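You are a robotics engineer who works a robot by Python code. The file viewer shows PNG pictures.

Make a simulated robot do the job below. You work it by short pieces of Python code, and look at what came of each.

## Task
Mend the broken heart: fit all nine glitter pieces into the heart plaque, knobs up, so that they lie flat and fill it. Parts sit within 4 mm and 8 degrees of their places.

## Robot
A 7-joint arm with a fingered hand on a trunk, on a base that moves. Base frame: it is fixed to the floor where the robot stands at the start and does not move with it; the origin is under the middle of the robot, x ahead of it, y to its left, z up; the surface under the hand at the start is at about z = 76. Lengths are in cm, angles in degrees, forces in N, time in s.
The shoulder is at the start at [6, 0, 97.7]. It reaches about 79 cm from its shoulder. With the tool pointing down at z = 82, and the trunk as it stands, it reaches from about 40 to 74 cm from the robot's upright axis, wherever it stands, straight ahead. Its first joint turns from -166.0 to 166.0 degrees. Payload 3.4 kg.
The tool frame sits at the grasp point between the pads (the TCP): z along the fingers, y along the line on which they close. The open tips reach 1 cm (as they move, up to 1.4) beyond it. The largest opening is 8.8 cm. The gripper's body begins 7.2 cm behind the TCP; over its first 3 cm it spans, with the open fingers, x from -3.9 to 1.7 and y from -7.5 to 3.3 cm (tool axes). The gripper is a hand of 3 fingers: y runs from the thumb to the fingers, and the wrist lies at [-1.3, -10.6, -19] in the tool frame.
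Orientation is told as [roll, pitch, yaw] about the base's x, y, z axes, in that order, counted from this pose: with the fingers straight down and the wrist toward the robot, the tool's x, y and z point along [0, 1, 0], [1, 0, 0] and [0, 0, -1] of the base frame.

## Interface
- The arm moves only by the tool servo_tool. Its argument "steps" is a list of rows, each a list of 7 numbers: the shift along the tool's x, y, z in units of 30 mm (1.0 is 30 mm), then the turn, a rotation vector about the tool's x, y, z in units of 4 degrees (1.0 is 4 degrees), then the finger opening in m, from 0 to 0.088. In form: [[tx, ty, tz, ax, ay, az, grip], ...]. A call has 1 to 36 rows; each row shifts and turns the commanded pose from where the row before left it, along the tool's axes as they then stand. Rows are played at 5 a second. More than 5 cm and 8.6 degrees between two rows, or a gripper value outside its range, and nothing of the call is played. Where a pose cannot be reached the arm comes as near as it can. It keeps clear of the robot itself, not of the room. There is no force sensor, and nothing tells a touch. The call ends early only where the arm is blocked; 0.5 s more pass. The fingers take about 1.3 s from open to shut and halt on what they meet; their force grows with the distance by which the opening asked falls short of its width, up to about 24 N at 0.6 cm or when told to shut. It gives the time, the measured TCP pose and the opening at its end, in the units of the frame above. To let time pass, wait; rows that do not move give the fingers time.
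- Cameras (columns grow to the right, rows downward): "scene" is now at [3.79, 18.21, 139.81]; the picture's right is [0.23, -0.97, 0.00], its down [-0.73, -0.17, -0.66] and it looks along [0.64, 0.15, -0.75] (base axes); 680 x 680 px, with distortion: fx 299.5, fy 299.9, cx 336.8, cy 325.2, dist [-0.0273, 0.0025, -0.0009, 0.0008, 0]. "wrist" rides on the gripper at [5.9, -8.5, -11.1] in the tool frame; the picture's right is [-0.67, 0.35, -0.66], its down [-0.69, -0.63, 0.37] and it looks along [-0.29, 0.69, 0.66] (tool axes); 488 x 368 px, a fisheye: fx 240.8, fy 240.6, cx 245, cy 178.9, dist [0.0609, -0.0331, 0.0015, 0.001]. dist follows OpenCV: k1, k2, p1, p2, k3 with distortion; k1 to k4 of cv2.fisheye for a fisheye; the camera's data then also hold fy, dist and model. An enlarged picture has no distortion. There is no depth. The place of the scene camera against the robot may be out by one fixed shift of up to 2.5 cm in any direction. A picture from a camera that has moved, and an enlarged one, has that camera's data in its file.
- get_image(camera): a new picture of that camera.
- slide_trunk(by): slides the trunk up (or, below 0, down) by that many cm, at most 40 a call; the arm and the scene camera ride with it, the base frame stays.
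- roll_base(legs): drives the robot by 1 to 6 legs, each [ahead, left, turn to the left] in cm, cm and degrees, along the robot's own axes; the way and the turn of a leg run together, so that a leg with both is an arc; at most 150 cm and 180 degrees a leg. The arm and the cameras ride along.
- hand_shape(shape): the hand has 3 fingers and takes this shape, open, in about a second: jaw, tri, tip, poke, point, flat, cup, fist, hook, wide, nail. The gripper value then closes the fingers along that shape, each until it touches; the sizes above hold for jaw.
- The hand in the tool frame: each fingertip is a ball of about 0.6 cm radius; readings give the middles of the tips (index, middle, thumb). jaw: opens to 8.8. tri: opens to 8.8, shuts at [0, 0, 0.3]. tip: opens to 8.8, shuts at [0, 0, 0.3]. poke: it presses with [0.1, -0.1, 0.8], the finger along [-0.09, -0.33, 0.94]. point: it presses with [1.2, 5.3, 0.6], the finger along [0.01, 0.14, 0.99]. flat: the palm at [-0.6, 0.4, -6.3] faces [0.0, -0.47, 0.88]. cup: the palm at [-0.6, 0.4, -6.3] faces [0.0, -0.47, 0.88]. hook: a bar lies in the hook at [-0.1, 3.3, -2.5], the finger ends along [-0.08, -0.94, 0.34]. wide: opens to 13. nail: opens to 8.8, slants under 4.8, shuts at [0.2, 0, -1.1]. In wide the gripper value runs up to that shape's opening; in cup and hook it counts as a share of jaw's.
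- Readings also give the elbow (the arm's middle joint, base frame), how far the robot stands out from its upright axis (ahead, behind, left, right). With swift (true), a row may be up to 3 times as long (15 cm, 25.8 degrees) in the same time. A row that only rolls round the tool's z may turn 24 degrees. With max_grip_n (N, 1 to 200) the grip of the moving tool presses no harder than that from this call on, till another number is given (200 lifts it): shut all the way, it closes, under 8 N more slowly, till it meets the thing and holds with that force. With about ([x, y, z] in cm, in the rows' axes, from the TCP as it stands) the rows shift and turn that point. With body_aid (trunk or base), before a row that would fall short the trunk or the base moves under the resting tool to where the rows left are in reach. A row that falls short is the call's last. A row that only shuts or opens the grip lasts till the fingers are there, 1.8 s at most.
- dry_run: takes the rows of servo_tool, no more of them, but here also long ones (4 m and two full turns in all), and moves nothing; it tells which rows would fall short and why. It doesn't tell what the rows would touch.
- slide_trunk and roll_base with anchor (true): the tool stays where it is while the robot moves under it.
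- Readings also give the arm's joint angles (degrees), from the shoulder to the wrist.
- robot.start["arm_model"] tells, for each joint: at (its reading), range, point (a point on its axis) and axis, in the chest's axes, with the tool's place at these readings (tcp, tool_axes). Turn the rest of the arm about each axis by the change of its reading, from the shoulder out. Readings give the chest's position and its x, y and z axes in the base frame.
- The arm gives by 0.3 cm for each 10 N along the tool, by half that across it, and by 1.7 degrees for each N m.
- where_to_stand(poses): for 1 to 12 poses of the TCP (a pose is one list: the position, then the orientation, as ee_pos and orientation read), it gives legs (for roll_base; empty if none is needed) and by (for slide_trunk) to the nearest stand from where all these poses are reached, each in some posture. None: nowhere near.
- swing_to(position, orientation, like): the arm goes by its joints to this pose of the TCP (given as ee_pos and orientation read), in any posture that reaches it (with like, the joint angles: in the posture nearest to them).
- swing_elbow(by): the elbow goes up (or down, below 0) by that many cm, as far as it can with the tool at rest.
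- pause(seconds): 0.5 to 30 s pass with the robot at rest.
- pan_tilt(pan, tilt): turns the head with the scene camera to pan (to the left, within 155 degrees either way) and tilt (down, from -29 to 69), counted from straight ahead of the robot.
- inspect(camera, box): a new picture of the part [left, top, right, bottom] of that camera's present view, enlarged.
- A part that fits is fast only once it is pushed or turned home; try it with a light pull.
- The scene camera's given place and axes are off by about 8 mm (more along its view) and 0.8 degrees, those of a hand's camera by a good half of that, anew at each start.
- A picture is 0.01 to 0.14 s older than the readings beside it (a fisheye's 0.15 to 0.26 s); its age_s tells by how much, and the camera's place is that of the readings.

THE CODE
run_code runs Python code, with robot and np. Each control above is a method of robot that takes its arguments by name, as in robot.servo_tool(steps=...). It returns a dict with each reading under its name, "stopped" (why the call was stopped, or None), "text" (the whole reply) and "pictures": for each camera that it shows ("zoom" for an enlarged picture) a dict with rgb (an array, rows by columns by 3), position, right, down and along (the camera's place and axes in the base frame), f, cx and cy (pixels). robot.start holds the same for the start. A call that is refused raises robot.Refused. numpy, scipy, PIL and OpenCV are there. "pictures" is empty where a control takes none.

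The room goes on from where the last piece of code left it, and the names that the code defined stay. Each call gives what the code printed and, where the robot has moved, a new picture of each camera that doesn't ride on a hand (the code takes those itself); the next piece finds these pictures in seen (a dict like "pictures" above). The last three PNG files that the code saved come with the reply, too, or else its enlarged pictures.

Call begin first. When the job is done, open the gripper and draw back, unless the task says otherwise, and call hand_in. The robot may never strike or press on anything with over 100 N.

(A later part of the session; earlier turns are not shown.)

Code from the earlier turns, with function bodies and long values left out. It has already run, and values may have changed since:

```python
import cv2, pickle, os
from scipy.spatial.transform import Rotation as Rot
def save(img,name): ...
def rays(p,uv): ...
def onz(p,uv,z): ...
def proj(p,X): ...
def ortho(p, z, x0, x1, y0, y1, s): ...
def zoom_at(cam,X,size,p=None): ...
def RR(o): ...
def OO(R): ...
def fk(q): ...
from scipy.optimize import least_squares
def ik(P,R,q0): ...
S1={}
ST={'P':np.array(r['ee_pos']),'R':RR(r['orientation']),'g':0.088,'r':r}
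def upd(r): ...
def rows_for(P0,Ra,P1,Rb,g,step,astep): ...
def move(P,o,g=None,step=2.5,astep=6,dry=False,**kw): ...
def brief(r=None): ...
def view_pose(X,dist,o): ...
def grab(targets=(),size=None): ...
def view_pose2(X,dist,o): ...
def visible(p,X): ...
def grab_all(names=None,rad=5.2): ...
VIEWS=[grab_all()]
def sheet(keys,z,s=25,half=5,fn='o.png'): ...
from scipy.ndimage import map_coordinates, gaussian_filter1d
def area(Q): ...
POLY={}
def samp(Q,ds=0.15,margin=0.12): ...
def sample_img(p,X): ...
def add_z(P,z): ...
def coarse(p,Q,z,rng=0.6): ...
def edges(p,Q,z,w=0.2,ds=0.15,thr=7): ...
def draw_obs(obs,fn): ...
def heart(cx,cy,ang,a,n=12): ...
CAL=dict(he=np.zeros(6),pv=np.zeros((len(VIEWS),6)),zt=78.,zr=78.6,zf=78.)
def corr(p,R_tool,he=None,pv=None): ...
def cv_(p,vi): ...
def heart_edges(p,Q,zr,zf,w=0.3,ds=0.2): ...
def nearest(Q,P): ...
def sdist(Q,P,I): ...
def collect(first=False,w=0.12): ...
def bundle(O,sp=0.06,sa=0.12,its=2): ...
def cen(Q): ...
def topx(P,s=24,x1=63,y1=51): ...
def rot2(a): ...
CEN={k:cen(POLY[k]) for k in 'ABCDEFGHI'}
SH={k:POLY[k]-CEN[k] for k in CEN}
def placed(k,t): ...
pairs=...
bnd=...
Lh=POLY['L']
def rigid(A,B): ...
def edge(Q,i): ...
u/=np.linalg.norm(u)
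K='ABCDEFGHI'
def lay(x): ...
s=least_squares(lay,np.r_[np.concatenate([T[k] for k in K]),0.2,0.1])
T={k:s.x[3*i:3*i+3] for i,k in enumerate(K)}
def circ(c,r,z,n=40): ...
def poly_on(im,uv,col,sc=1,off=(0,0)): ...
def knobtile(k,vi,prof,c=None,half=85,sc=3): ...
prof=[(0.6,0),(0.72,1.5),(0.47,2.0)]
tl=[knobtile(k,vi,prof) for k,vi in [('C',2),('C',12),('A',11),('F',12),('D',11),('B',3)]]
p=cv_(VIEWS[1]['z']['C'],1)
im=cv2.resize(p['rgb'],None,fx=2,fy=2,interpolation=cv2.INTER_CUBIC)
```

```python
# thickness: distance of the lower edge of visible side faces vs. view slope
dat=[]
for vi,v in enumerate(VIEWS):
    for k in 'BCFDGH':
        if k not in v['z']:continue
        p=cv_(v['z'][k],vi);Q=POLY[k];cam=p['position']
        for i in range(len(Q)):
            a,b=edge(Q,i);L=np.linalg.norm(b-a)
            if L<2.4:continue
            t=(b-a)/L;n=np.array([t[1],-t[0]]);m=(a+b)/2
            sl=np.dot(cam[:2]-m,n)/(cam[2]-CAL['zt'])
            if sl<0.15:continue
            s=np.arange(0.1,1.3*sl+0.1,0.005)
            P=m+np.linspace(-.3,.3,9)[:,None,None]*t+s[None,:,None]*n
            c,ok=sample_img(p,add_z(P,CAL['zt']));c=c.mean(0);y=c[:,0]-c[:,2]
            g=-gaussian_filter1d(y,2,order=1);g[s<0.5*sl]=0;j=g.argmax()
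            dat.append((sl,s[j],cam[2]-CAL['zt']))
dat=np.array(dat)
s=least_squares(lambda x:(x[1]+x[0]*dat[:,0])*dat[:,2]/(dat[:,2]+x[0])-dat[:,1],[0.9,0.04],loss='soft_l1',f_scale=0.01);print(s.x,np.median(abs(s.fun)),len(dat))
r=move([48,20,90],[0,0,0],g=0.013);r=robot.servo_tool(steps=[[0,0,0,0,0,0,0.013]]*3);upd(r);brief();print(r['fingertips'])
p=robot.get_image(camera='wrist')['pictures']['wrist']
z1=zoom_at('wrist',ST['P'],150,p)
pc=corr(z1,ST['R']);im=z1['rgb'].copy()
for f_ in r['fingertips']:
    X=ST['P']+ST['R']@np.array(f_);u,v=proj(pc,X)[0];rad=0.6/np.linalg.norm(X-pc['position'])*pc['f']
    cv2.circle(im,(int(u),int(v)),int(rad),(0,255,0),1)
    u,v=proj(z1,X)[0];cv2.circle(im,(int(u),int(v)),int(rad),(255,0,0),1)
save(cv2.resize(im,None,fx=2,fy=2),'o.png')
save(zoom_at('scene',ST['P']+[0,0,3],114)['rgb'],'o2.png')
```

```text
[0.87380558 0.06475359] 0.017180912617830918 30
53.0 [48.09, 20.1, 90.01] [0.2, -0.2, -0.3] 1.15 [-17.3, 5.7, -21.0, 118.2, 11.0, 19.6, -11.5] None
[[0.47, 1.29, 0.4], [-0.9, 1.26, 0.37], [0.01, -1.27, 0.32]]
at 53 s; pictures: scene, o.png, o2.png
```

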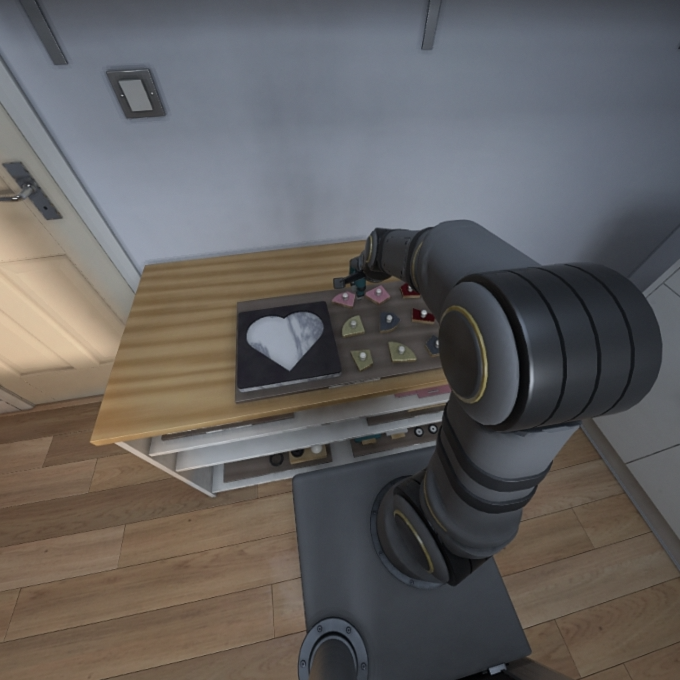

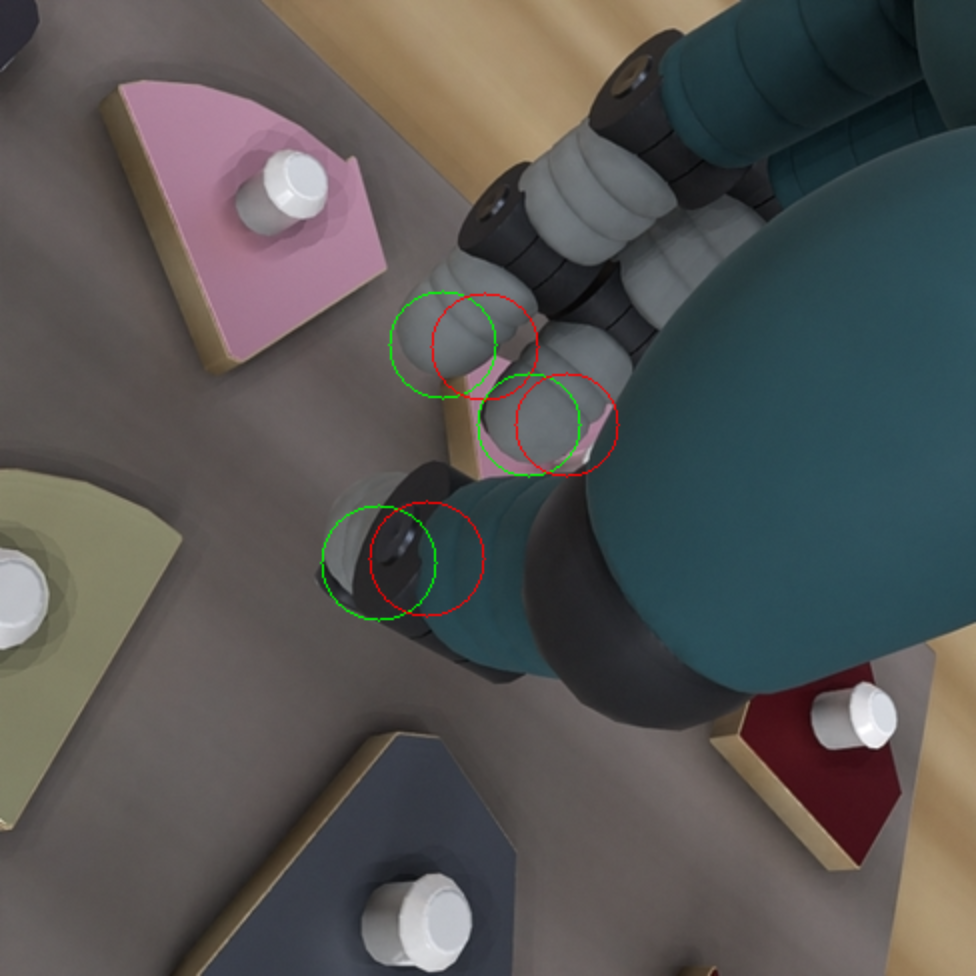

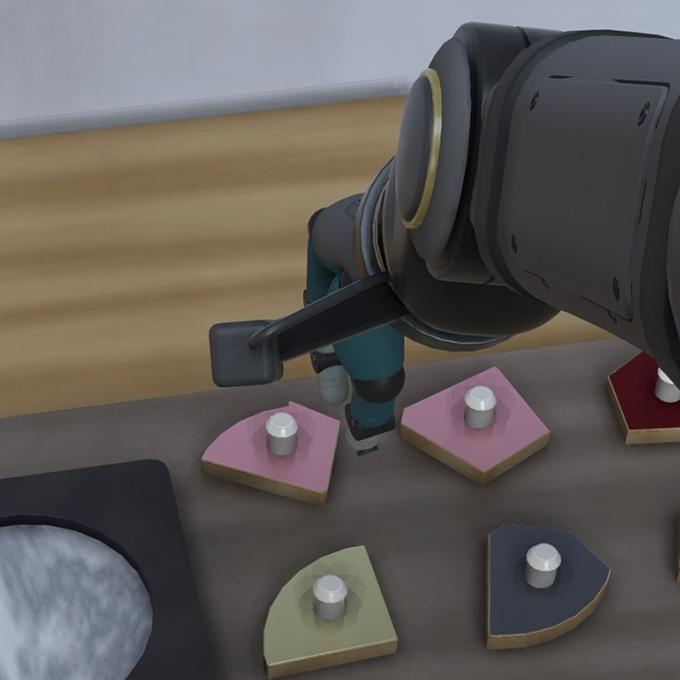

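```python
r=move([46,34,90],[0,0,85],g=0.013);r=robot.pause(seconds=0.5);upd(r);brief();print(r['fingertips'])
a=zoom_at('scene',ST['P']+[0,0,3],114)
def grip(g,n=2,**kw):
    r=robot.servo_tool(steps=[[0,0,0,0,0,0,g]]*n,**kw);ST['g']=g;upd(r);return r
r=grip(0.026);brief();print(r['fingertips'])
b=zoom_at('scene',ST['P']+[0,0,3],114)
save(np.hstack([a['rgb'],b['rgb']]),'o.png')
```

```text
57.1 [45.93, 33.82, 89.83] [0.1, 0.2, 85.2] 1.15 [-7.6, 23.3, -4.8, 94.3, 43.5, 64.1, -102.1] None
[[0.47, 1.29, 0.4], [-0.9, 1.26, 0.37], [0.01, -1.27, 0.32]]
58.0 [45.93, 33.82, 89.83] [0.1, 0.2, 85.2] 2.43 [-7.6, 23.3, -4.8, 94.3, 43.5, 64.1, -102.1] None
[[0.43, 1.88, 0.36], [-0.96, 1.9, 0.26], [-0.04, -1.97, 0.31]]
at 58 s; pictures: scene, o.png
```

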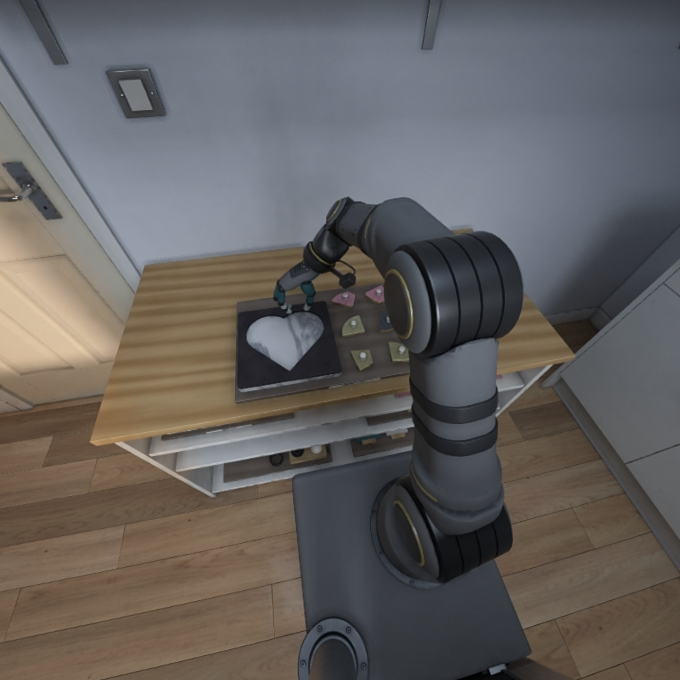

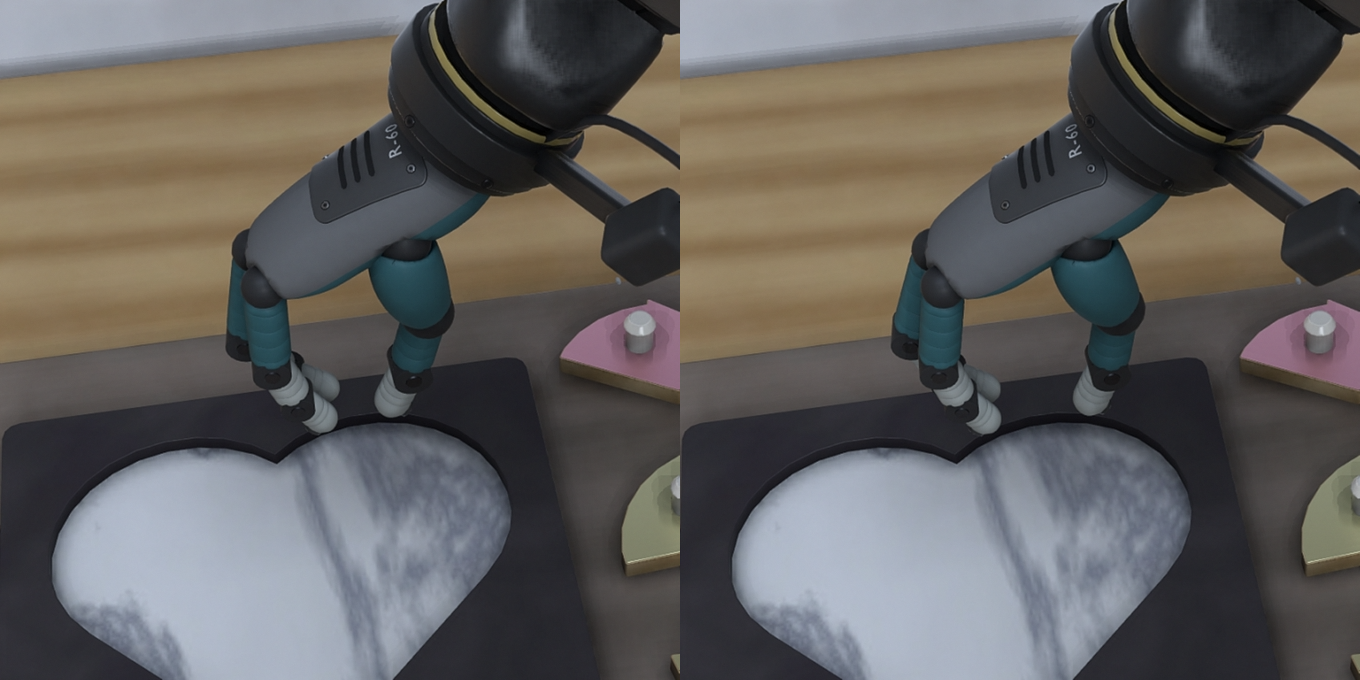

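```python
TH=0.88
CMD={'P':ST['P'].copy(),'R':ST['R'].copy()}
def go(P,o,g=None,step=2.5,astep=6,hold=0,dry=False,**kw):
    if g is None:g=ST['g']
    R=RR(o) if np.ndim(o)==1 else o;P=np.array(P,float)
    rows=rows_for(CMD['P'],CMD['R'],P,R,g,step,astep)+[[0,0,0,0,0,0,g]]*hold
    if dry: return robot.dry_run(steps=rows[:36])['text']
    for i in range(0,len(rows),36):
        r=robot.servo_tool(steps=rows[i:i+36],**kw)
        if r['stopped']: break
    ST['g']=g;upd(r)
    if r['stopped']:
        CMD['P']=ST['P'].copy();CMD['R']=ST['R'].copy();raise RuntimeError('stopped: '+r['text'])
    CMD['P']=P.copy();CMD['R']=R.copy();return r
def dev(): return (ST['P']-CMD['P']).round(2),np.degrees(Rot.from_matrix(ST['R']@CMD['R'].T).as_rotvec()).round(2)
# pieces: pose = (centre of top face, R)
def RZ(a): return Rot.from_euler('z',a,degrees=True).as_matrix()
POSE={k:(np.r_[CEN[k],CAL['zt']],np.eye(3)) for k in K}
def tolocal(p,pose):
    c,R=pose;q=dict(p);q['position']=R.T@(p['position']-c)
    for a in('right','down','along'):q[a]=R.T@p[a]
    return q
def cam_apply(p,x):
    dR=Rot.from_rotvec(np.radians(x[3:])).as_matrix();q=dict(p);q['position']=p['position']+x[:3]
    for a in('right','down','along'):q[a]=dR@p[a]
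    return q
def shot(boxes):
    p=robot.get_image(camera='wrist')['pictures']['wrist']
    zs=[robot.inspect(camera='wrist',box=b)['pictures']['zoom'] for b in boxes(corr(p,ST['R']))]
    return dict(p=corr(p,ST['R']),z=[corr(z,ST['R']) for z in zs],P=ST['P'].copy(),R=ST['R'].copy(),cP=CMD['P'].copy(),cR=CMD['R'].copy())
def box_at(p,X,size):
    u,v=proj(p,X)[0];size=int(size)
    l=int(round(min(max(u-size/2,0),488-size)));t=int(round(min(max(v-size/2,0),368-size)));return [l,t,l+size,t+size]
KN=np.array([-0.2,0.11,0])
def tcp_for(c,yaw,h): return np.array([c[0],c[1],c[2]+h])-RR([0,0,yaw])@KN
yaw=60
P=tcp_for(POSE['B'][0],yaw,5)
print(go(P+[0,0,4],[0,0,yaw],dry=True))
go(P+[0,0,4],[0,0,yaw]);print(dev())
go(P,[0,0,yaw],hold=1);print(dev());brief()
sh=shot(lambda p:[box_at(p,POSE['B'][0],130)])
im=cv2.resize(sh['z'][0]['rgb'],None,fx=2,fy=2);poly_on(im,proj(sh['z'][0],add_z(POLY['B'],CAL['zt'])),(0,255,0),2);save(im,'o.png')
save(cv2.resize(sh['p']['rgb'],None,fx=2,fy=2),'w.png')
```

```text
every row is in reach
fingertips at the last pose, as now bent (base frame): [[58.2, 13.1, 86.9], [59.5, 12.4, 87.0], [56.7, 9.5, 86.9]]
(array([ 0.02, -0.22, -0.03]), array([-0.09,  0.05,  0.  ]))
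(array([ 0.  , -0.18,  0.02]), array([-0.09,  0.05,  0.  ]))
61.7 [57.67, 11.01, 83.23] [0.0, 0.1, 60.0] 2.45 [14.7, 53.9, -12.4, 58.2, 50.1, 70.8, -99.9] None
at 62 s; pictures: scene, o.png, w.png
```

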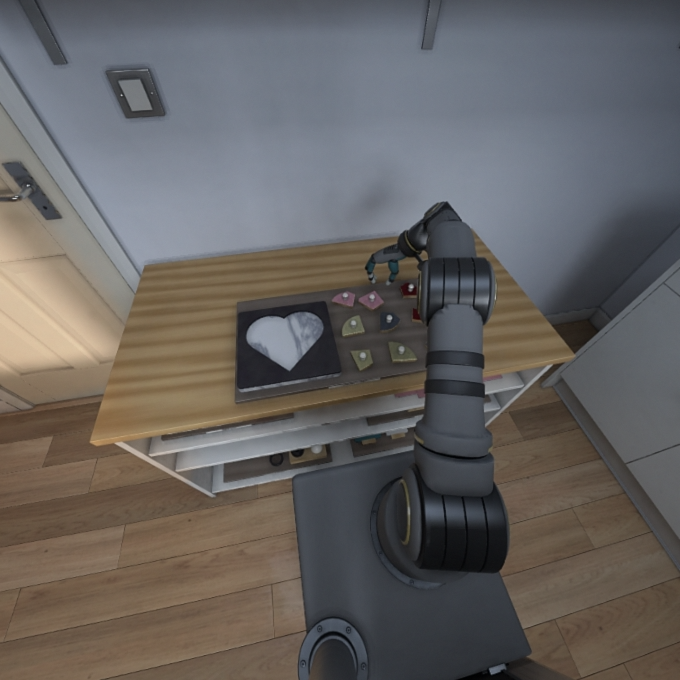

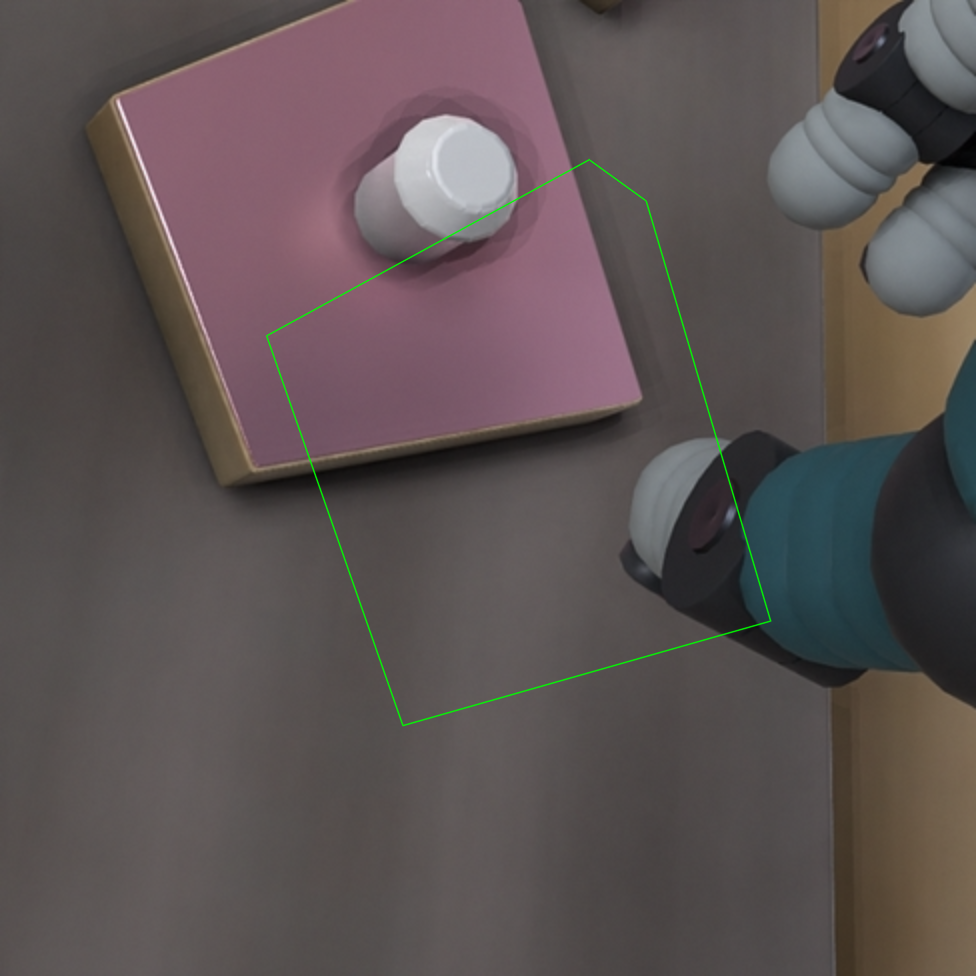

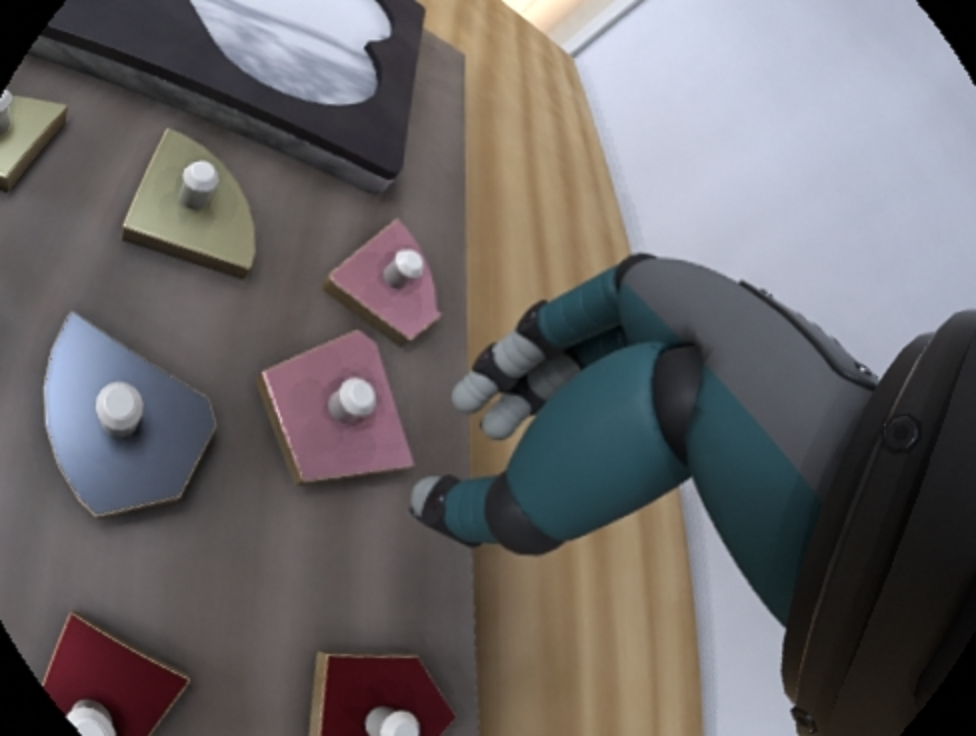

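```python
p=robot.get_image(camera='scene')['pictures']['scene']
a=zoom_at('scene',(47,10.5,78),136,p);b=zoom_at('scene',(47,38,78),116,p)
def mix(a,b):
    g1=a['rgb'].mean(-1);g2=b['rgb'].mean(-1);return np.stack([g1,g2,g2],-1)
save(np.hstack([mix(S1['P'],a),mix(S1['L'],b)]),'o.png')
im=cv2.resize(sh['p']['rgb'],None,fx=2,fy=2)
for k in K: poly_on(im,proj(sh['p'],add_z(samp(POLY[k],0.3,0)[0],CAL['zt'])),(0,255,0),2)
poly_on(im,proj(sh['p'],add_z(samp(POLY['L'],0.3,0)[0],CAL['zr'])),(0,255,0),2)
save(im,'w.png')
print(onz(sh['z'][0],np.array([[118,97],[253,466],[641,398]])/2,CAL['zt']),POLY['B'])
```

```text
[[52.75140871 14.05442554 78.20826148]
 [54.67934517 10.48167774 78.20826148]
 [59.19948999 11.79193464 78.20826148]] [[54.61071925 11.82420756]
 [56.52675708  8.10825521]
 [61.13770581  9.32679946]
 [59.15876779 14.36488709]
 [58.29520051 14.72916443]]
at 62 s; pictures: o.png, w.png
```

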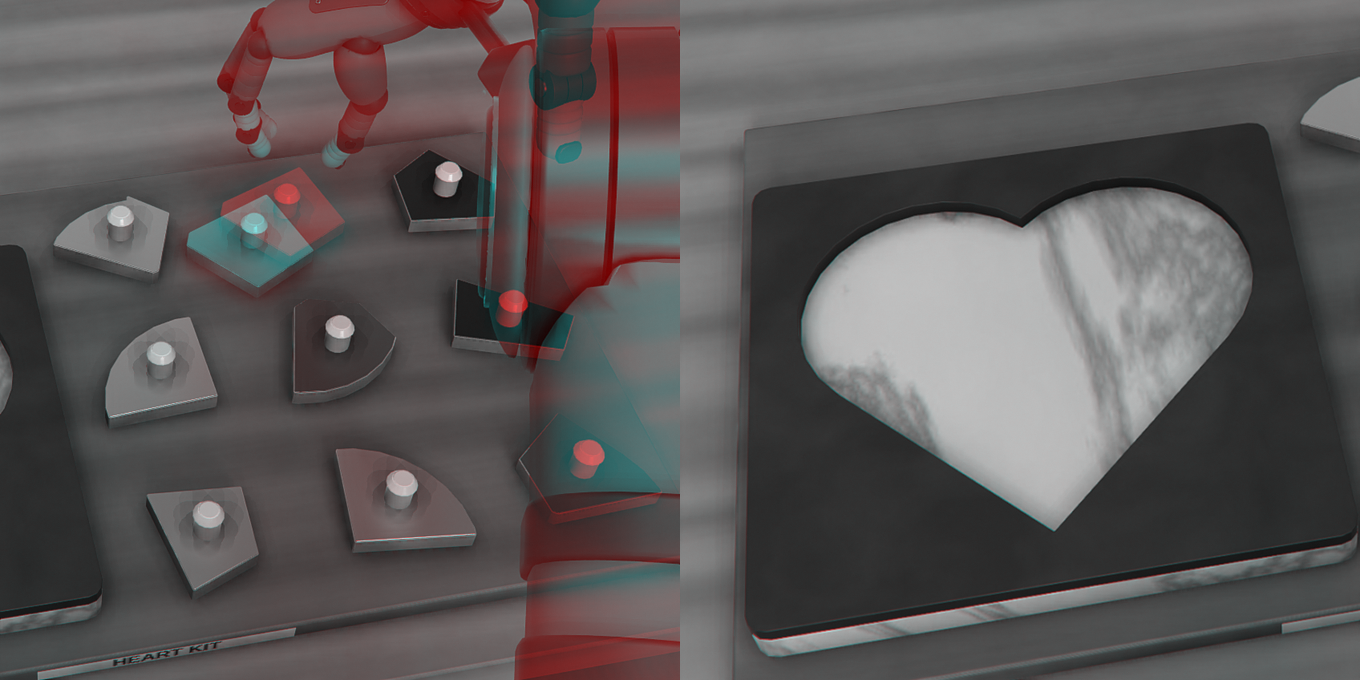

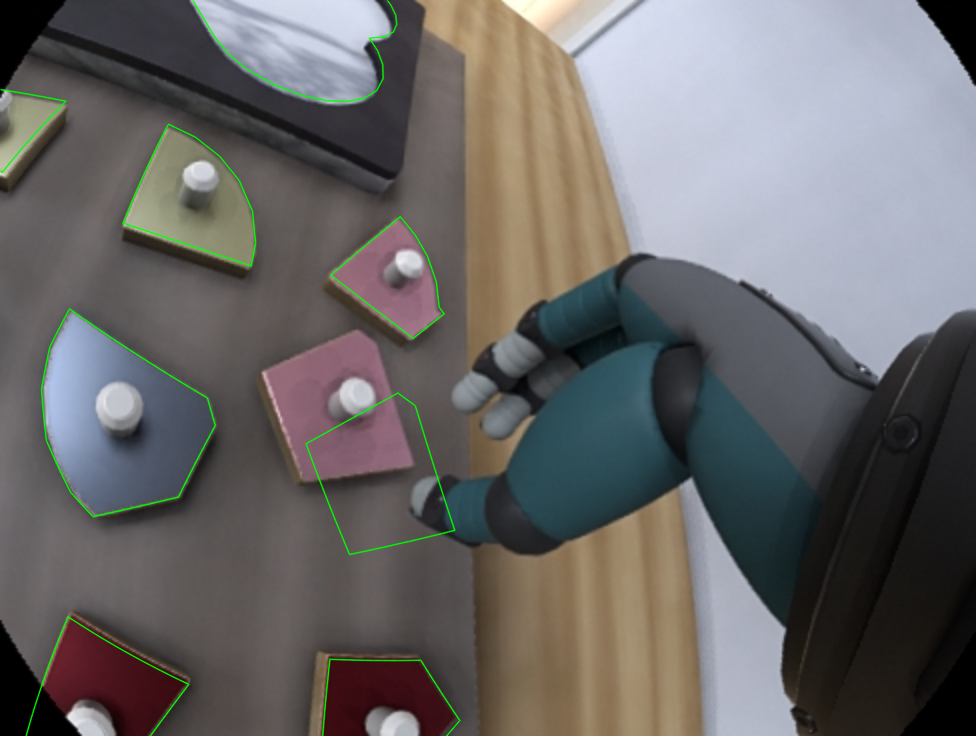

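```python
POSE['B']=(np.r_[CEN['B']+[-1.88,2.35],CAL['zt']],np.eye(3))
def mkmask(pts,dil=3):
    m=np.zeros((368*2,488*2),np.uint8);cv2.fillPoly(m,[np.array(pts,np.int32)],1)
    return cv2.dilate(m,cv2.getStructuringElement(cv2.MORPH_ELLIPSE,(4*dil+1,4*dil+1)))
MASK={'open':mkmask([(450,395),(470,365),(495,335),(530,300),(630,250),(760,275),(976,300),(976,736),(790,736),(790,630),(730,580),(690,485),(560,548),(530,557),(470,548),(410,515),(408,490),(430,475),(500,475),(510,440),(480,438),(478,415)])}
def inpoly(Q,P,m):
    Qf=Q.astype(np.float32).reshape(-1,1,2)
    return np.array([cv2.pointPolygonTest(Qf,(float(a),float(b)),True)>-m for a,b in P],bool)
def occl(p,X,poses,own,mask,m=0.15):
    uv=proj(p,X);u=np.clip((uv[:,0]*2).astype(int),0,975);v=np.clip((uv[:,1]*2).astype(int),0,735)
    bad=mask[v,u]>0;cam=p['position']
    for k,(c,R) in poses.items():
        cl=R.T@(cam-c);Xl=(X-c)@R;d=Xl-cl
        for h in (0.3,0.8,1.3,1.6):
            P=cl[:2]+d[:,:2]*((h-cl[2])/d[:,2])[:,None];bad|=(np.linalg.norm(P,axis=1)<0.72+m)&(Xl[:,2]<h)
        if k==own:continue
        for h in (0,-0.45,-TH):
            P=cl[:2]+d[:,:2]*((h-cl[2])/d[:,2])[:,None];cand=(np.linalg.norm(P,axis=1)<5)&(Xl[:,2]<h-0.1)&~bad
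            if cand.any():bad[np.where(cand)[0][inpoly(SH[k],P[cand],m)]]=True
    return bad
def pose_apply(pose,x): return pose[0]+x[:3],Rot.from_rotvec(np.radians(x[3:])).as_matrix()@pose[1]
def vfit(sh,poses,use,free,mask,ws=(0.35,0.15,0.08),cam_sig=(0.2,0.3),x0=None,camx=None):
    # free: {piece: 6 sigmas}; use: pieces / 'L' whose edges are used
    fk_=list(free);x=np.zeros(6+6*len(fk_)) if x0 is None else x0.copy()
    sig=np.r_[[cam_sig[0]]*3,[cam_sig[1]]*3,*[free[k] for k in fk_]]
    def cur(x): return {k:(pose_apply(v,x[6+6*fk_.index(k):12+6*fk_.index(k)]) if k in free else v) for k,v in poses.items()}
    for w in ws:
        ps=cur(x);obs=[];pf=cam_apply(sh['p'],x[:6])
        for zi,z0 in enumerate(sh['z']):
            z=cam_apply(z0,x[:6])
            for k in use:
                if k=='L':
                    X,fl=heart_edges(z,POLY['L'],CAL['zr'],CAL['zf'],w=w,ds=0.25)
                    if len(X)==0:continue
                    ok=~occl(pf,X,ps,None,mask,0.15+w)
                    for kk,(c,R) in ps.items():
                        if c[2]<CAL['zf']+TH+0.7 and c[1]>27: ok&=~inpoly(SH[kk]@R[:2,:2].T+c[:2],X[:,:2],0.5)
                    X=X[ok];Q=POLY['L'];Pl=X[:,:2];zz=X[:,2]
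                else:
                    c,R=ps[k];u,v=proj(z,c)[0]
                    if not(-250<u<740 and -250<v<740):continue
                    E,_=edges(tolocal(z,ps[k]),SH[k],0,w=w,ds=0.15)
                    if len(E)==0:continue
                    X=add_z(E,0)@R.T+c;ok=~occl(pf,X,ps,k,mask,0.12);X=X[ok];Pl=E[ok];Q=SH[k];zz=np.zeros(len(X))
                if len(X)<2:continue
                uv=proj(z,X);obs.append(dict(k=k,zi=zi,uv=uv,ray=rays(z0,uv),I=nearest(Q,Pl)[0],zz=zz))
        def res(x):
            ps=cur(x);dR=Rot.from_rotvec(np.radians(x[3:6])).as_matrix();pos=sh['p']['position']+x[:3];out=[]
            for o in obs:
                d=o['ray']@dR.T;cl=pos;Q=POLY['L']
                if o['k']!='L':c,R=ps[o['k']];d=d@R;cl=R.T@(pos-c);Q=SH[o['k']]
                out.append(sdist(Q,cl[:2]+d[:,:2]*((o['zz']-cl[2])/d[:,2])[:,None],o['I']))
            return out
        sc=max(0.015,w/6)
        def f(x):
            r=np.concatenate(res(x))/sc;r=np.sign(r)*np.sqrt(np.log1p(r*r))
            return np.r_[r*0.5,x/sig]
        s=least_squares(f,x);x=s.x
    rs=res(x);cov=np.linalg.inv(s.jac.T@s.jac)
    for o,r_ in zip(obs,rs):o['r']=r_
    st={k:(sum(len(o['r']) for o in obs if o['k']==k),round(float(np.median(abs(np.concatenate([o['r'] for o in obs if o['k']==k])))),3)) for k in use if any(o['k']==k for o in obs)}
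    return dict(x=x,cam=x[:6],poses=cur(x),obs=obs,st=st,sd=np.sqrt(np.diag(cov)))
def show(sh,F,fn='o.png',sc=1,extra=None):
    T_=[]
    for zi,z0 in enumerate(sh['z']):
        im=cv2.resize(z0['rgb'],None,fx=sc,fy=sc,interpolation=cv2.INTER_CUBIC)
        for o in F['obs']:
            if o['zi']==zi:
                for (u,v),r_ in zip(o['uv'],o['r']):cv2.circle(im,(int((u+.5)*sc),int((v+.5)*sc)),1,(0,255,0) if abs(r_)<0.03 else (255,0,0),-1)
        if extra is not None:
            for X in extra: poly_on(im,proj(cam_apply(z0,F['cam']),X),(255,255,0),sc)
        T_.append(im)
    n=3 if len(T_)>2 else len(T_)
    while len(T_)%n:T_.append(T_[0]*0)
    save(np.vstack([np.hstack(T_[i:i+n]) for i in range(0,len(T_),n)]),fn)
def ang(R): return np.degrees(np.arctan2(R[1,0],R[0,0]))
def pbox(p,k,poses=None):
    c=(poses or POSE)[k][0];return box_at(p,c,max(82,9/np.linalg.norm(c-p['position'])*241))
PLANAR=[1,1,1e-3,1e-3,1e-3,10]
sh=shot(lambda p:[pbox(p,k) for k in 'BADEC'])
F=vfit(sh,POSE,'BADEC',{'B':PLANAR},MASK['open'])
print(F['x'].round(3),F['sd'].round(3),F['st']);show(sh,F)
```

```text
[-0.023 -0.025  0.291 -0.102  0.18   0.013  0.018  0.031 -0.    -0.
  0.     1.391] [0.016 0.015 0.01  0.04  0.049 0.021 0.005 0.007 0.001 0.001 0.001 0.13 ] {'B': (160, 0.008), 'A': (162, 0.021), 'D': (179, 0.026), 'E': (126, 0.019), 'C': (77, 0.002)}
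at 62 s; pictures: o.png
```

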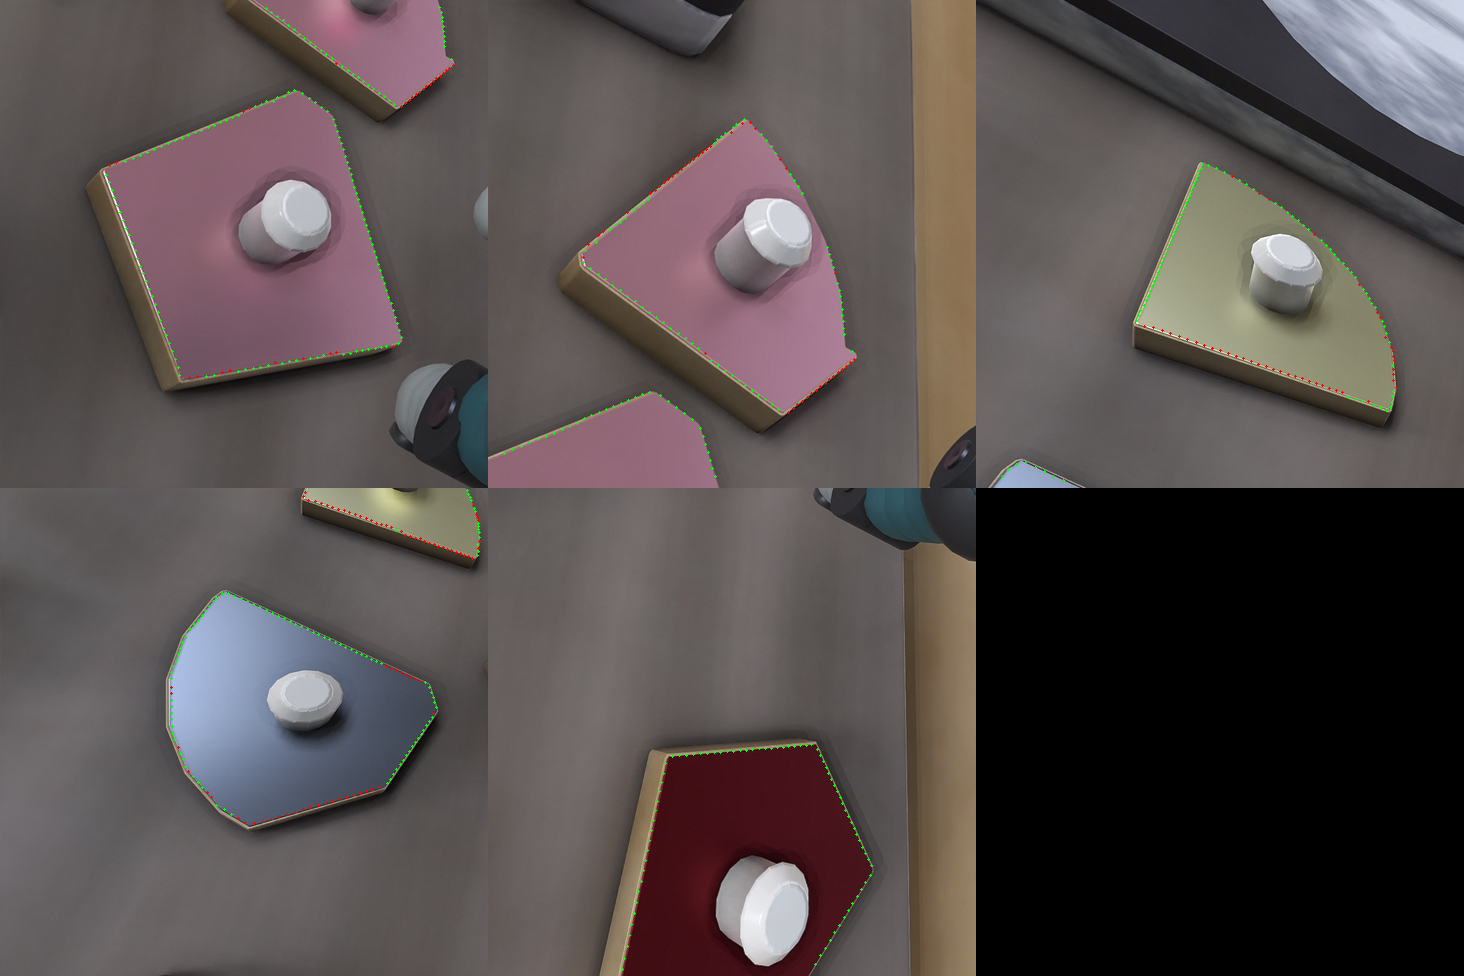

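```python
POSE['B']=F['poses']['B']
def true_tool(sh,F):
    x=F['cam'];dR=Rot.from_rotvec(np.radians(x[3:])).as_matrix();c=sh['p']['position']
    return c+x[:3]+dR@(sh['P']-c), dR@sh['R']
def steer(sh,F,Pd,Rd,**kw):
    Pt,Rt=true_tool(sh,F);dR=Rd@Rt.T
    return go(sh['cP']+(Pd-Pt),dR@sh['cR'],**kw)
def near(p,k,n=4,poses=None):
    poses=poses or POSE;L=[]
    for j,(c,R) in poses.items():
        u,v=proj(p,c)[0]
        if j!=k and 20<u<300 and 20<v<350 and not(u>225 and 130<v<290) and np.linalg.norm(c-p['position'])<30:L.append((np.linalg.norm(c-poses[k][0]),j))
    return [j for _,j in sorted(L)[:n]]
def look_pick(k,ws=(0.35,0.15,0.08)):
    ks=[]
    def bx(p):
        ks.extend([k]+near(p,k));return [pbox(p,j) for j in ks]
    sh=shot(bx);F=vfit(sh,POSE,ks,{k:PLANAR},MASK['open'],ws=ws)
    Pt,Rt=true_tool(sh,F);c=F['poses'][k][0]
    print('cam',F['cam'].round(2),'pc',F['x'][[6,7,11]].round(2),F['st'],'knob in tool',(Rt.T@(c-Pt)).round(2),'ori',OO(Rt).round(2),'true-cmd',(Pt-sh['cP']).round(2))
    return sh,F
steer(sh,F,tcp_for(POSE['B'][0],yaw,3.0),RR([0,0,yaw]),hold=1,step=1.5)
sh,F=look_pick('B');POSE['B']=F['poses']['B'];show(sh,F,'o1.png')
```

```text
cam [ 0.16 -0.29  0.21 -0.04  0.02 -0.11] pc [0.03 0.01 0.34] {'B': (195, 0.008), 'E': (118, 0.005), 'D': (123, 0.01)} knob in tool [0.06 0.16 2.97] ori [ 0.1  -0.35 59.89] true-cmd [ 0.16 -0.39  0.24]
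at 63 s; pictures: scene, o1.png
```

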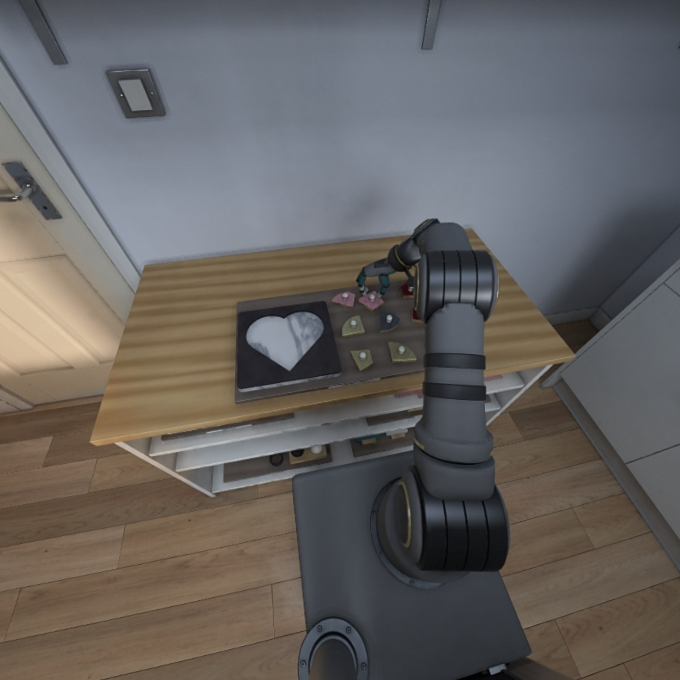

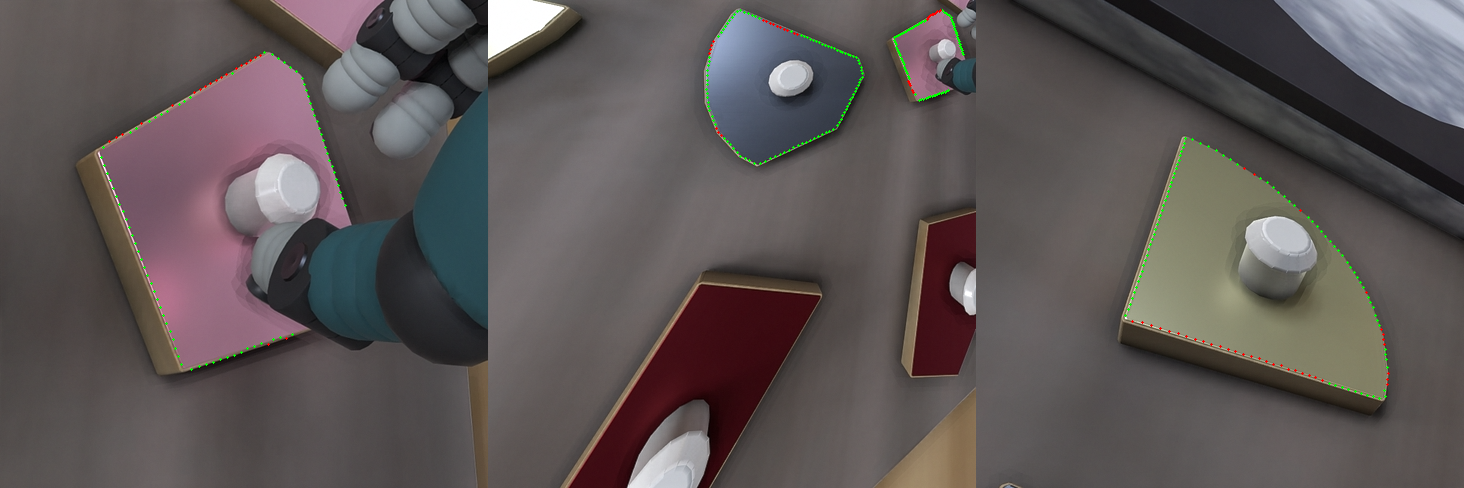

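```python
def quick(k):
    ks=[k,'D','A']
    sh=shot(lambda p:[pbox(p,j) for j in ks]);F=vfit(sh,POSE,ks,{},MASK['open'])
    Pt,Rt=true_tool(sh,F);return Pt,Rt,sh,F
base=CMD['P']+[0,0,0.8];Rb=CMD['R'].copy()
seq=[(0,0,0)]+[(0,y,0) for y in (0.1,0.2,0.3,0.5,0.4,0.3,0.2,0.1,0,-0.2,0)]+[(x,0,0) for x in (-0.1,-0.2,-0.4,-0.3,-0.2,-0.1,0.1,0)]+[(0,0,z_) for z_ in (0.1,0.2,0.1,0,-0.1,-0.3)]
for d in seq:
    go(base+d,Rb,hold=1);Pt,Rt,sh,F=quick('B')
    print(d,'true',(Pt-base).round(2),'read',(ST['P']-base).round(2),'ori',OO(Rt).round(2),ST['r']['orientation'])
```

```text
(0, 0, 0) true [ 0.01 -0.1  -0.23] read [ 0.01 -0.04 -0.03] ori [ 0.29 -0.33 60.05] [0.1, -0.4, 60.0]
(0, 0.1, 0) true [0.18 0.02 0.06] read [0.13 0.07 0.04] ori [ 0.42 -0.47 60.11] [0.2, -0.4, 60.0]
(0, 0.2, 0) true [0.14 0.05 0.03] read [0.17 0.26 0.02] ori [ 0.45 -0.37 60.08] [0.2, -0.4, 60.0]
(0, 0.3, 0) true [0.16 0.15 0.08] read [0.17 0.27 0.  ] ori [ 0.46 -0.44 60.16] [0.2, -0.4, 60.0]
(0, 0.5, 0) true [0.11 0.45 0.01] read [0.05 0.63 0.14] ori [ 0.45 -0.42 60.18] [0.2, -0.4, 60.0]
(0, 0.4, 0) true [ 0.01  0.44 -0.06] read [ 0.12  0.48 -0.03] ori [ 0.4  -0.5  60.12] [0.2, -0.4, 60.0]
(0, 0.3, 0) true [0.21 0.31 0.08] read [0.11 0.36 0.07] ori [ 0.37 -0.41 60.11] [0.2, -0.4, 60.0]
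(0, 0.2, 0) true [0.19 0.3  0.06] read [0.05 0.24 0.07] ori [ 0.32 -0.47 60.22] [0.2, -0.4, 60.0]
(0, 0.1, 0) true [0.11 0.21 0.01] read [0.03 0.11 0.01] ori [ 0.37 -0.47 60.19] [0.2, -0.4, 60.0]
(0, 0, 0) true [0.05 0.12 0.06] read [0.23 0.07 0.16] ori [ 0.47 -0.51 60.17] [0.2, -0.4, 60.0]
(0, -0.2, 0) true [ 0.01 -0.21  0.03] read [ 0.02 -0.22  0.  ] ori [ 0.43 -0.4  60.26] [0.2, -0.4, 60.0]
(0, 0, 0) true [ 0.15 -0.41  0.19] read [ 0.2  -0.05  0.17] ori [ 0.32 -0.3  60.08] [0.2, -0.4, 60.0]
(-0.1, 0, 0) true [ 0.16 -0.05  0.05] read [0.03 0.01 0.03] ori [ 0.43 -0.37 60.09] [0.2, -0.4, 60.0]
(-0.2, 0, 0) true [-0.04  0.05  0.05] read [-0.09 -0.05  0.06] ori [ 0.37 -0.42 60.2 ] [0.2, -0.4, 60.0]
(-0.4, 0, 0) true [-0.32  0.06  0.14] read [-0.39  0.15  0.06] ori [ 0.42 -0.42 60.15] [0.2, -0.4, 60.0]
(-0.3, 0, 0) true [-0.24 -0.07  0.01] read [-0.2  -0.01  0.08] ori [ 0.4  -0.35 60.11] [0.2, -0.4, 60.0]
(-0.2, 0, 0) true [0.01 0.06 0.13] read [-0.01  0.05  0.09] ori [ 0.35 -0.45 60.21] [0.2, -0.4, 60.0]
(-0.1, 0, 0) true [-0.1   0.04  0.03] read [-0.02  0.08  0.02] ori [ 0.26 -0.43 60.15] [0.1, -0.3, 60.0]
(0.1, 0, 0) true [ 0.08 -0.06 -0.07] read [ 0.2  -0.05 -0.09] ori [ 0.34 -0.41 60.17] [0.1, -0.4, 60.0]
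(0, 0, 0) true [ 0.15 -0.07  0.14] read [-0.01  0.05  0.24] ori [ 0.25 -0.33 60.17] [0.1, -0.4, 60.0]
(0, 0, 0.1) true [0.02 0.03 0.25] read [0.   0.08 0.29] ori [ 0.29 -0.45 60.06] [0.1, -0.4, 60.0]
(0, 0, 0.2) true [0.1  0.04 0.15] read [0.06 0.07 0.14] ori [ 0.33 -0.51 60.12] [0.1, -0.4, 60.0]
(0, 0, 0.1) true [0.1  0.03 0.15] read [0.06 0.07 0.14] ori [ 0.35 -0.53 60.15] [0.1, -0.4, 60.0]
(0, 0, 0) true [ 0.02 -0.12 -0.02] read [0.03 0.01 0.01] ori [ 0.33 -0.38 60.11] [0.1, -0.4, 60.0]
(0, 0, -0.1) true [ 0.06 -0.02  0.14] read [ 0.19 -0.01 -0.01] ori [ 0.34 -0.46 60.12] [0.1, -0.4, 60.0]
(0, 0, -0.3) true [ 0.19 -0.1  -0.01] read [ 0.05 -0.02 -0.14] ori [ 0.26 -0.48 60.22] [0.1, -0.4, 60.0]
at 77 s; pictures: scene, 326_zoom.png, 327_zoom.png, 328_zoom.png
```

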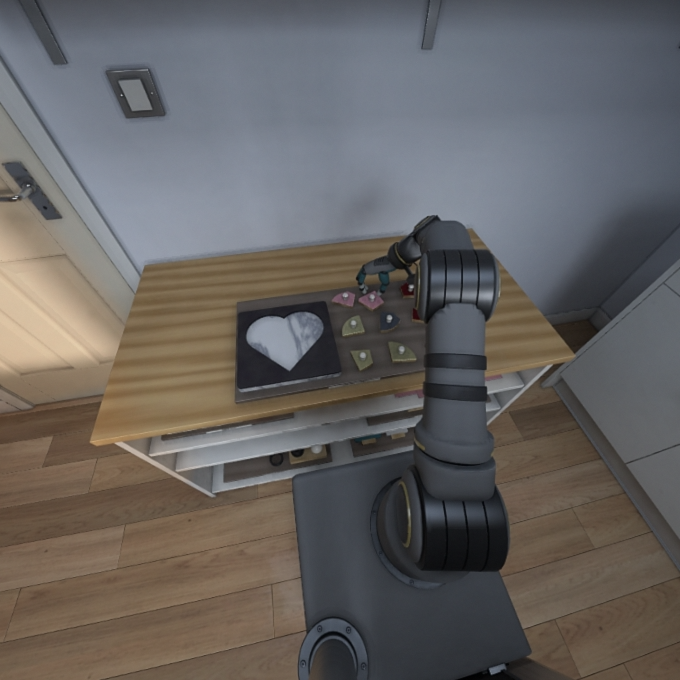

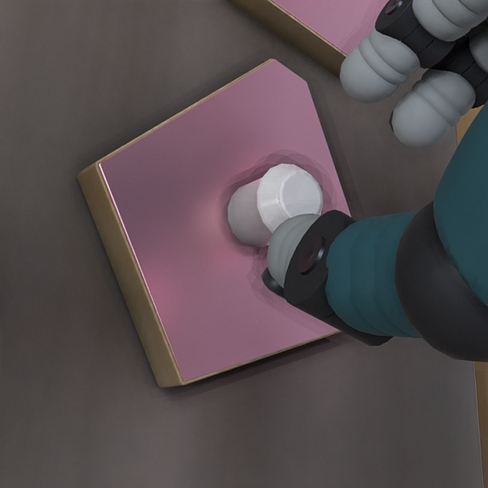

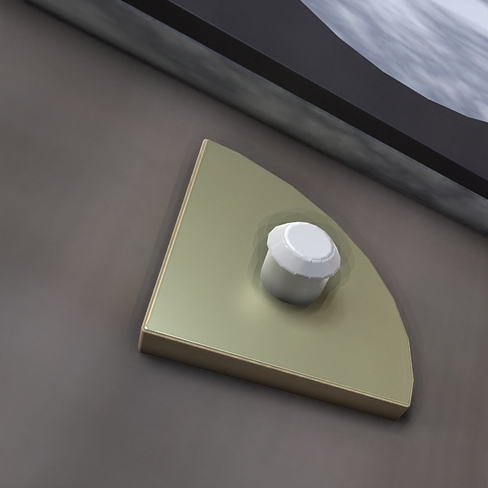

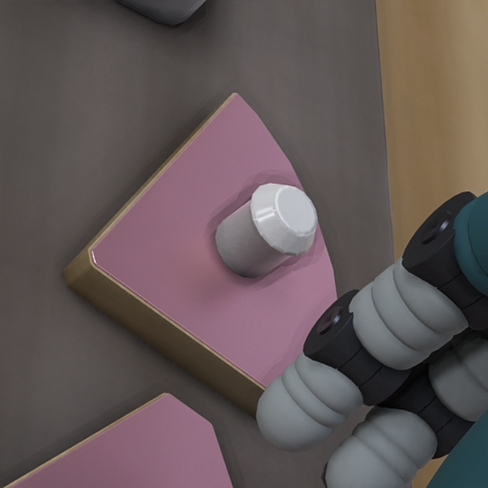

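```python
def Rcam(p): return np.c_[p['right'],p['down'],p['along']]
A_=[];B_=[]
for v in VIEWS:
    A_.append(v['R'].T@(v['p']['position']-v['P']));B_.append(v['R'].T@Rcam(v['p']))
A_=np.array(A_);print(A_.round(2))
CT=np.median(A_,0)+CAL['he'][:3];CR=Rot.from_rotvec(np.radians(CAL['he'][3:])).as_matrix()@Rot.from_matrix(np.array(B_)).mean().as_matrix()
def true_tool(sh,F):
    p=cam_apply(sh['p'],F['cam']);R=Rot.from_matrix(Rcam(p)).as_matrix()@CR.T
    return p['position']-R@CT,R
for d in [(0,0,0),(0,0.3,0),(0,0,0)]:
    go(base+d,Rb,hold=0)
    for i in range(3):
        Pt,Rt,sh,F=quick('B')
        print(d,ST['r']['t'],'true',(Pt-base).round(2),'read',(ST['P']-base).round(2),'ori',OO(Rt).round(2),[ (z_['position']-sh['p']['position']).round(2).tolist() for z_ in sh['z']],F['st'])
        upd(robot.pause(seconds=0.5))
```

```text
[[  5.88  -8.24 -11.05]
 [  6.11  -8.24 -11.01]
 [  5.87  -8.42 -11.13]
 [  5.9   -8.41 -11.07]
 [  6.01  -8.35 -11.15]
 [  5.81  -8.4  -11.12]
 [  5.97  -8.41 -11.01]
 [  6.    -8.34 -10.96]
 [  5.89  -8.37 -11.03]
 [  5.96  -8.26 -11.14]
 [  5.89  -8.34 -11.21]
 [  5.83  -8.33 -11.03]
 [  5.96  -8.31 -10.94]]
(0, 0, 0) 77.7 true [ 0.23 -0.04 -0.07] read [0.18 0.02 0.06] ori [ 0.22 -0.36 60.14] [[0.0, 0.0, 0.0], [0.0, 0.0, 0.0], [0.0, 0.0, 0.0]] {'B': (135, 0.013), 'D': (123, 0.013), 'A': (90, 0.011)}
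(0, 0, 0) 78.2 true [ 0.25 -0.05  0.09] read [0.18 0.02 0.07] ori [ 0.26 -0.38 60.16] [[0.0, 0.0, 0.0], [0.0, 0.0, 0.0], [0.0, 0.0, 0.0]] {'B': (135, 0.017), 'D': (123, 0.014), 'A': (93, 0.012)}
(0, 0, 0) 78.7 true [ 0.25 -0.04  0.08] read [0.18 0.02 0.06] ori [ 0.26 -0.38 60.15] [[0.0, 0.0, 0.0], [0.0, 0.0, 0.0], [0.0, 0.0, 0.0]] {'B': (135, 0.02), 'D': (123, 0.014), 'A': (93, 0.012)}
(0, 0.3, 0) 79.8 true [0.19 0.05 0.05] read [0.11 0.26 0.03] ori [ 0.28 -0.39 60.13] [[0.0, 0.0, 0.0], [0.0, 0.0, 0.0], [0.0, 0.0, 0.0]] {'B': (134, 0.02), 'D': (123, 0.015), 'A': (91, 0.012)}
(0, 0.3, 0) 80.3 true [0.19 0.21 0.03] read [0.12 0.26 0.03] ori [ 0.27 -0.49 60.19] [[0.0, 0.0, 0.0], [0.0, 0.0, 0.0], [0.0, 0.0, 0.0]] {'B': (131, 0.013), 'D': (123, 0.013), 'A': (90, 0.012)}
(0, 0.3, 0) 80.8 true [0.2  0.21 0.03] read [0.12 0.25 0.02] ori [ 0.29 -0.46 60.17] [[0.0, 0.0, 0.0], [0.0, 0.0, 0.0], [0.0, 0.0, 0.0]] {'B': (131, 0.013), 'D': (123, 0.014), 'A': (92, 0.013)}
(0, 0, 0) 82.0 true [0.17 0.02 0.08] read [ 0.14 -0.02  0.03] ori [ 0.29 -0.48 60.19] [[0.0, 0.0, 0.0], [0.0, 0.0, 0.0], [0.0, 0.0, 0.0]] {'B': (130, 0.013), 'D': (123, 0.015), 'A': (94, 0.01)}
(0, 0, 0) 82.5 true [ 0.25 -0.08  0.08] read [ 0.14 -0.02  0.03] ori [ 0.31 -0.42 60.19] [[0.0, 0.0, 0.0], [0.0, 0.0, 0.0], [0.0, 0.0, 0.0]] {'B': (132, 0.018), 'D': (123, 0.014), 'A': (96, 0.012)}
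(0, 0, 0) 83.0 true [ 0.24 -0.08  0.09] read [ 0.14 -0.02  0.03] ori [ 0.3  -0.41 60.19] [[0.0, 0.0, 0.0], [0.0, 0.0, 0.0], [0.0, 0.0, 0.0]] {'B': (132, 0.019), 'D': (123, 0.014), 'A': (96, 0.012)}
at 83 s; pictures: scene, 374_zoom.png, 375_zoom.png, 376_zoom.png
```

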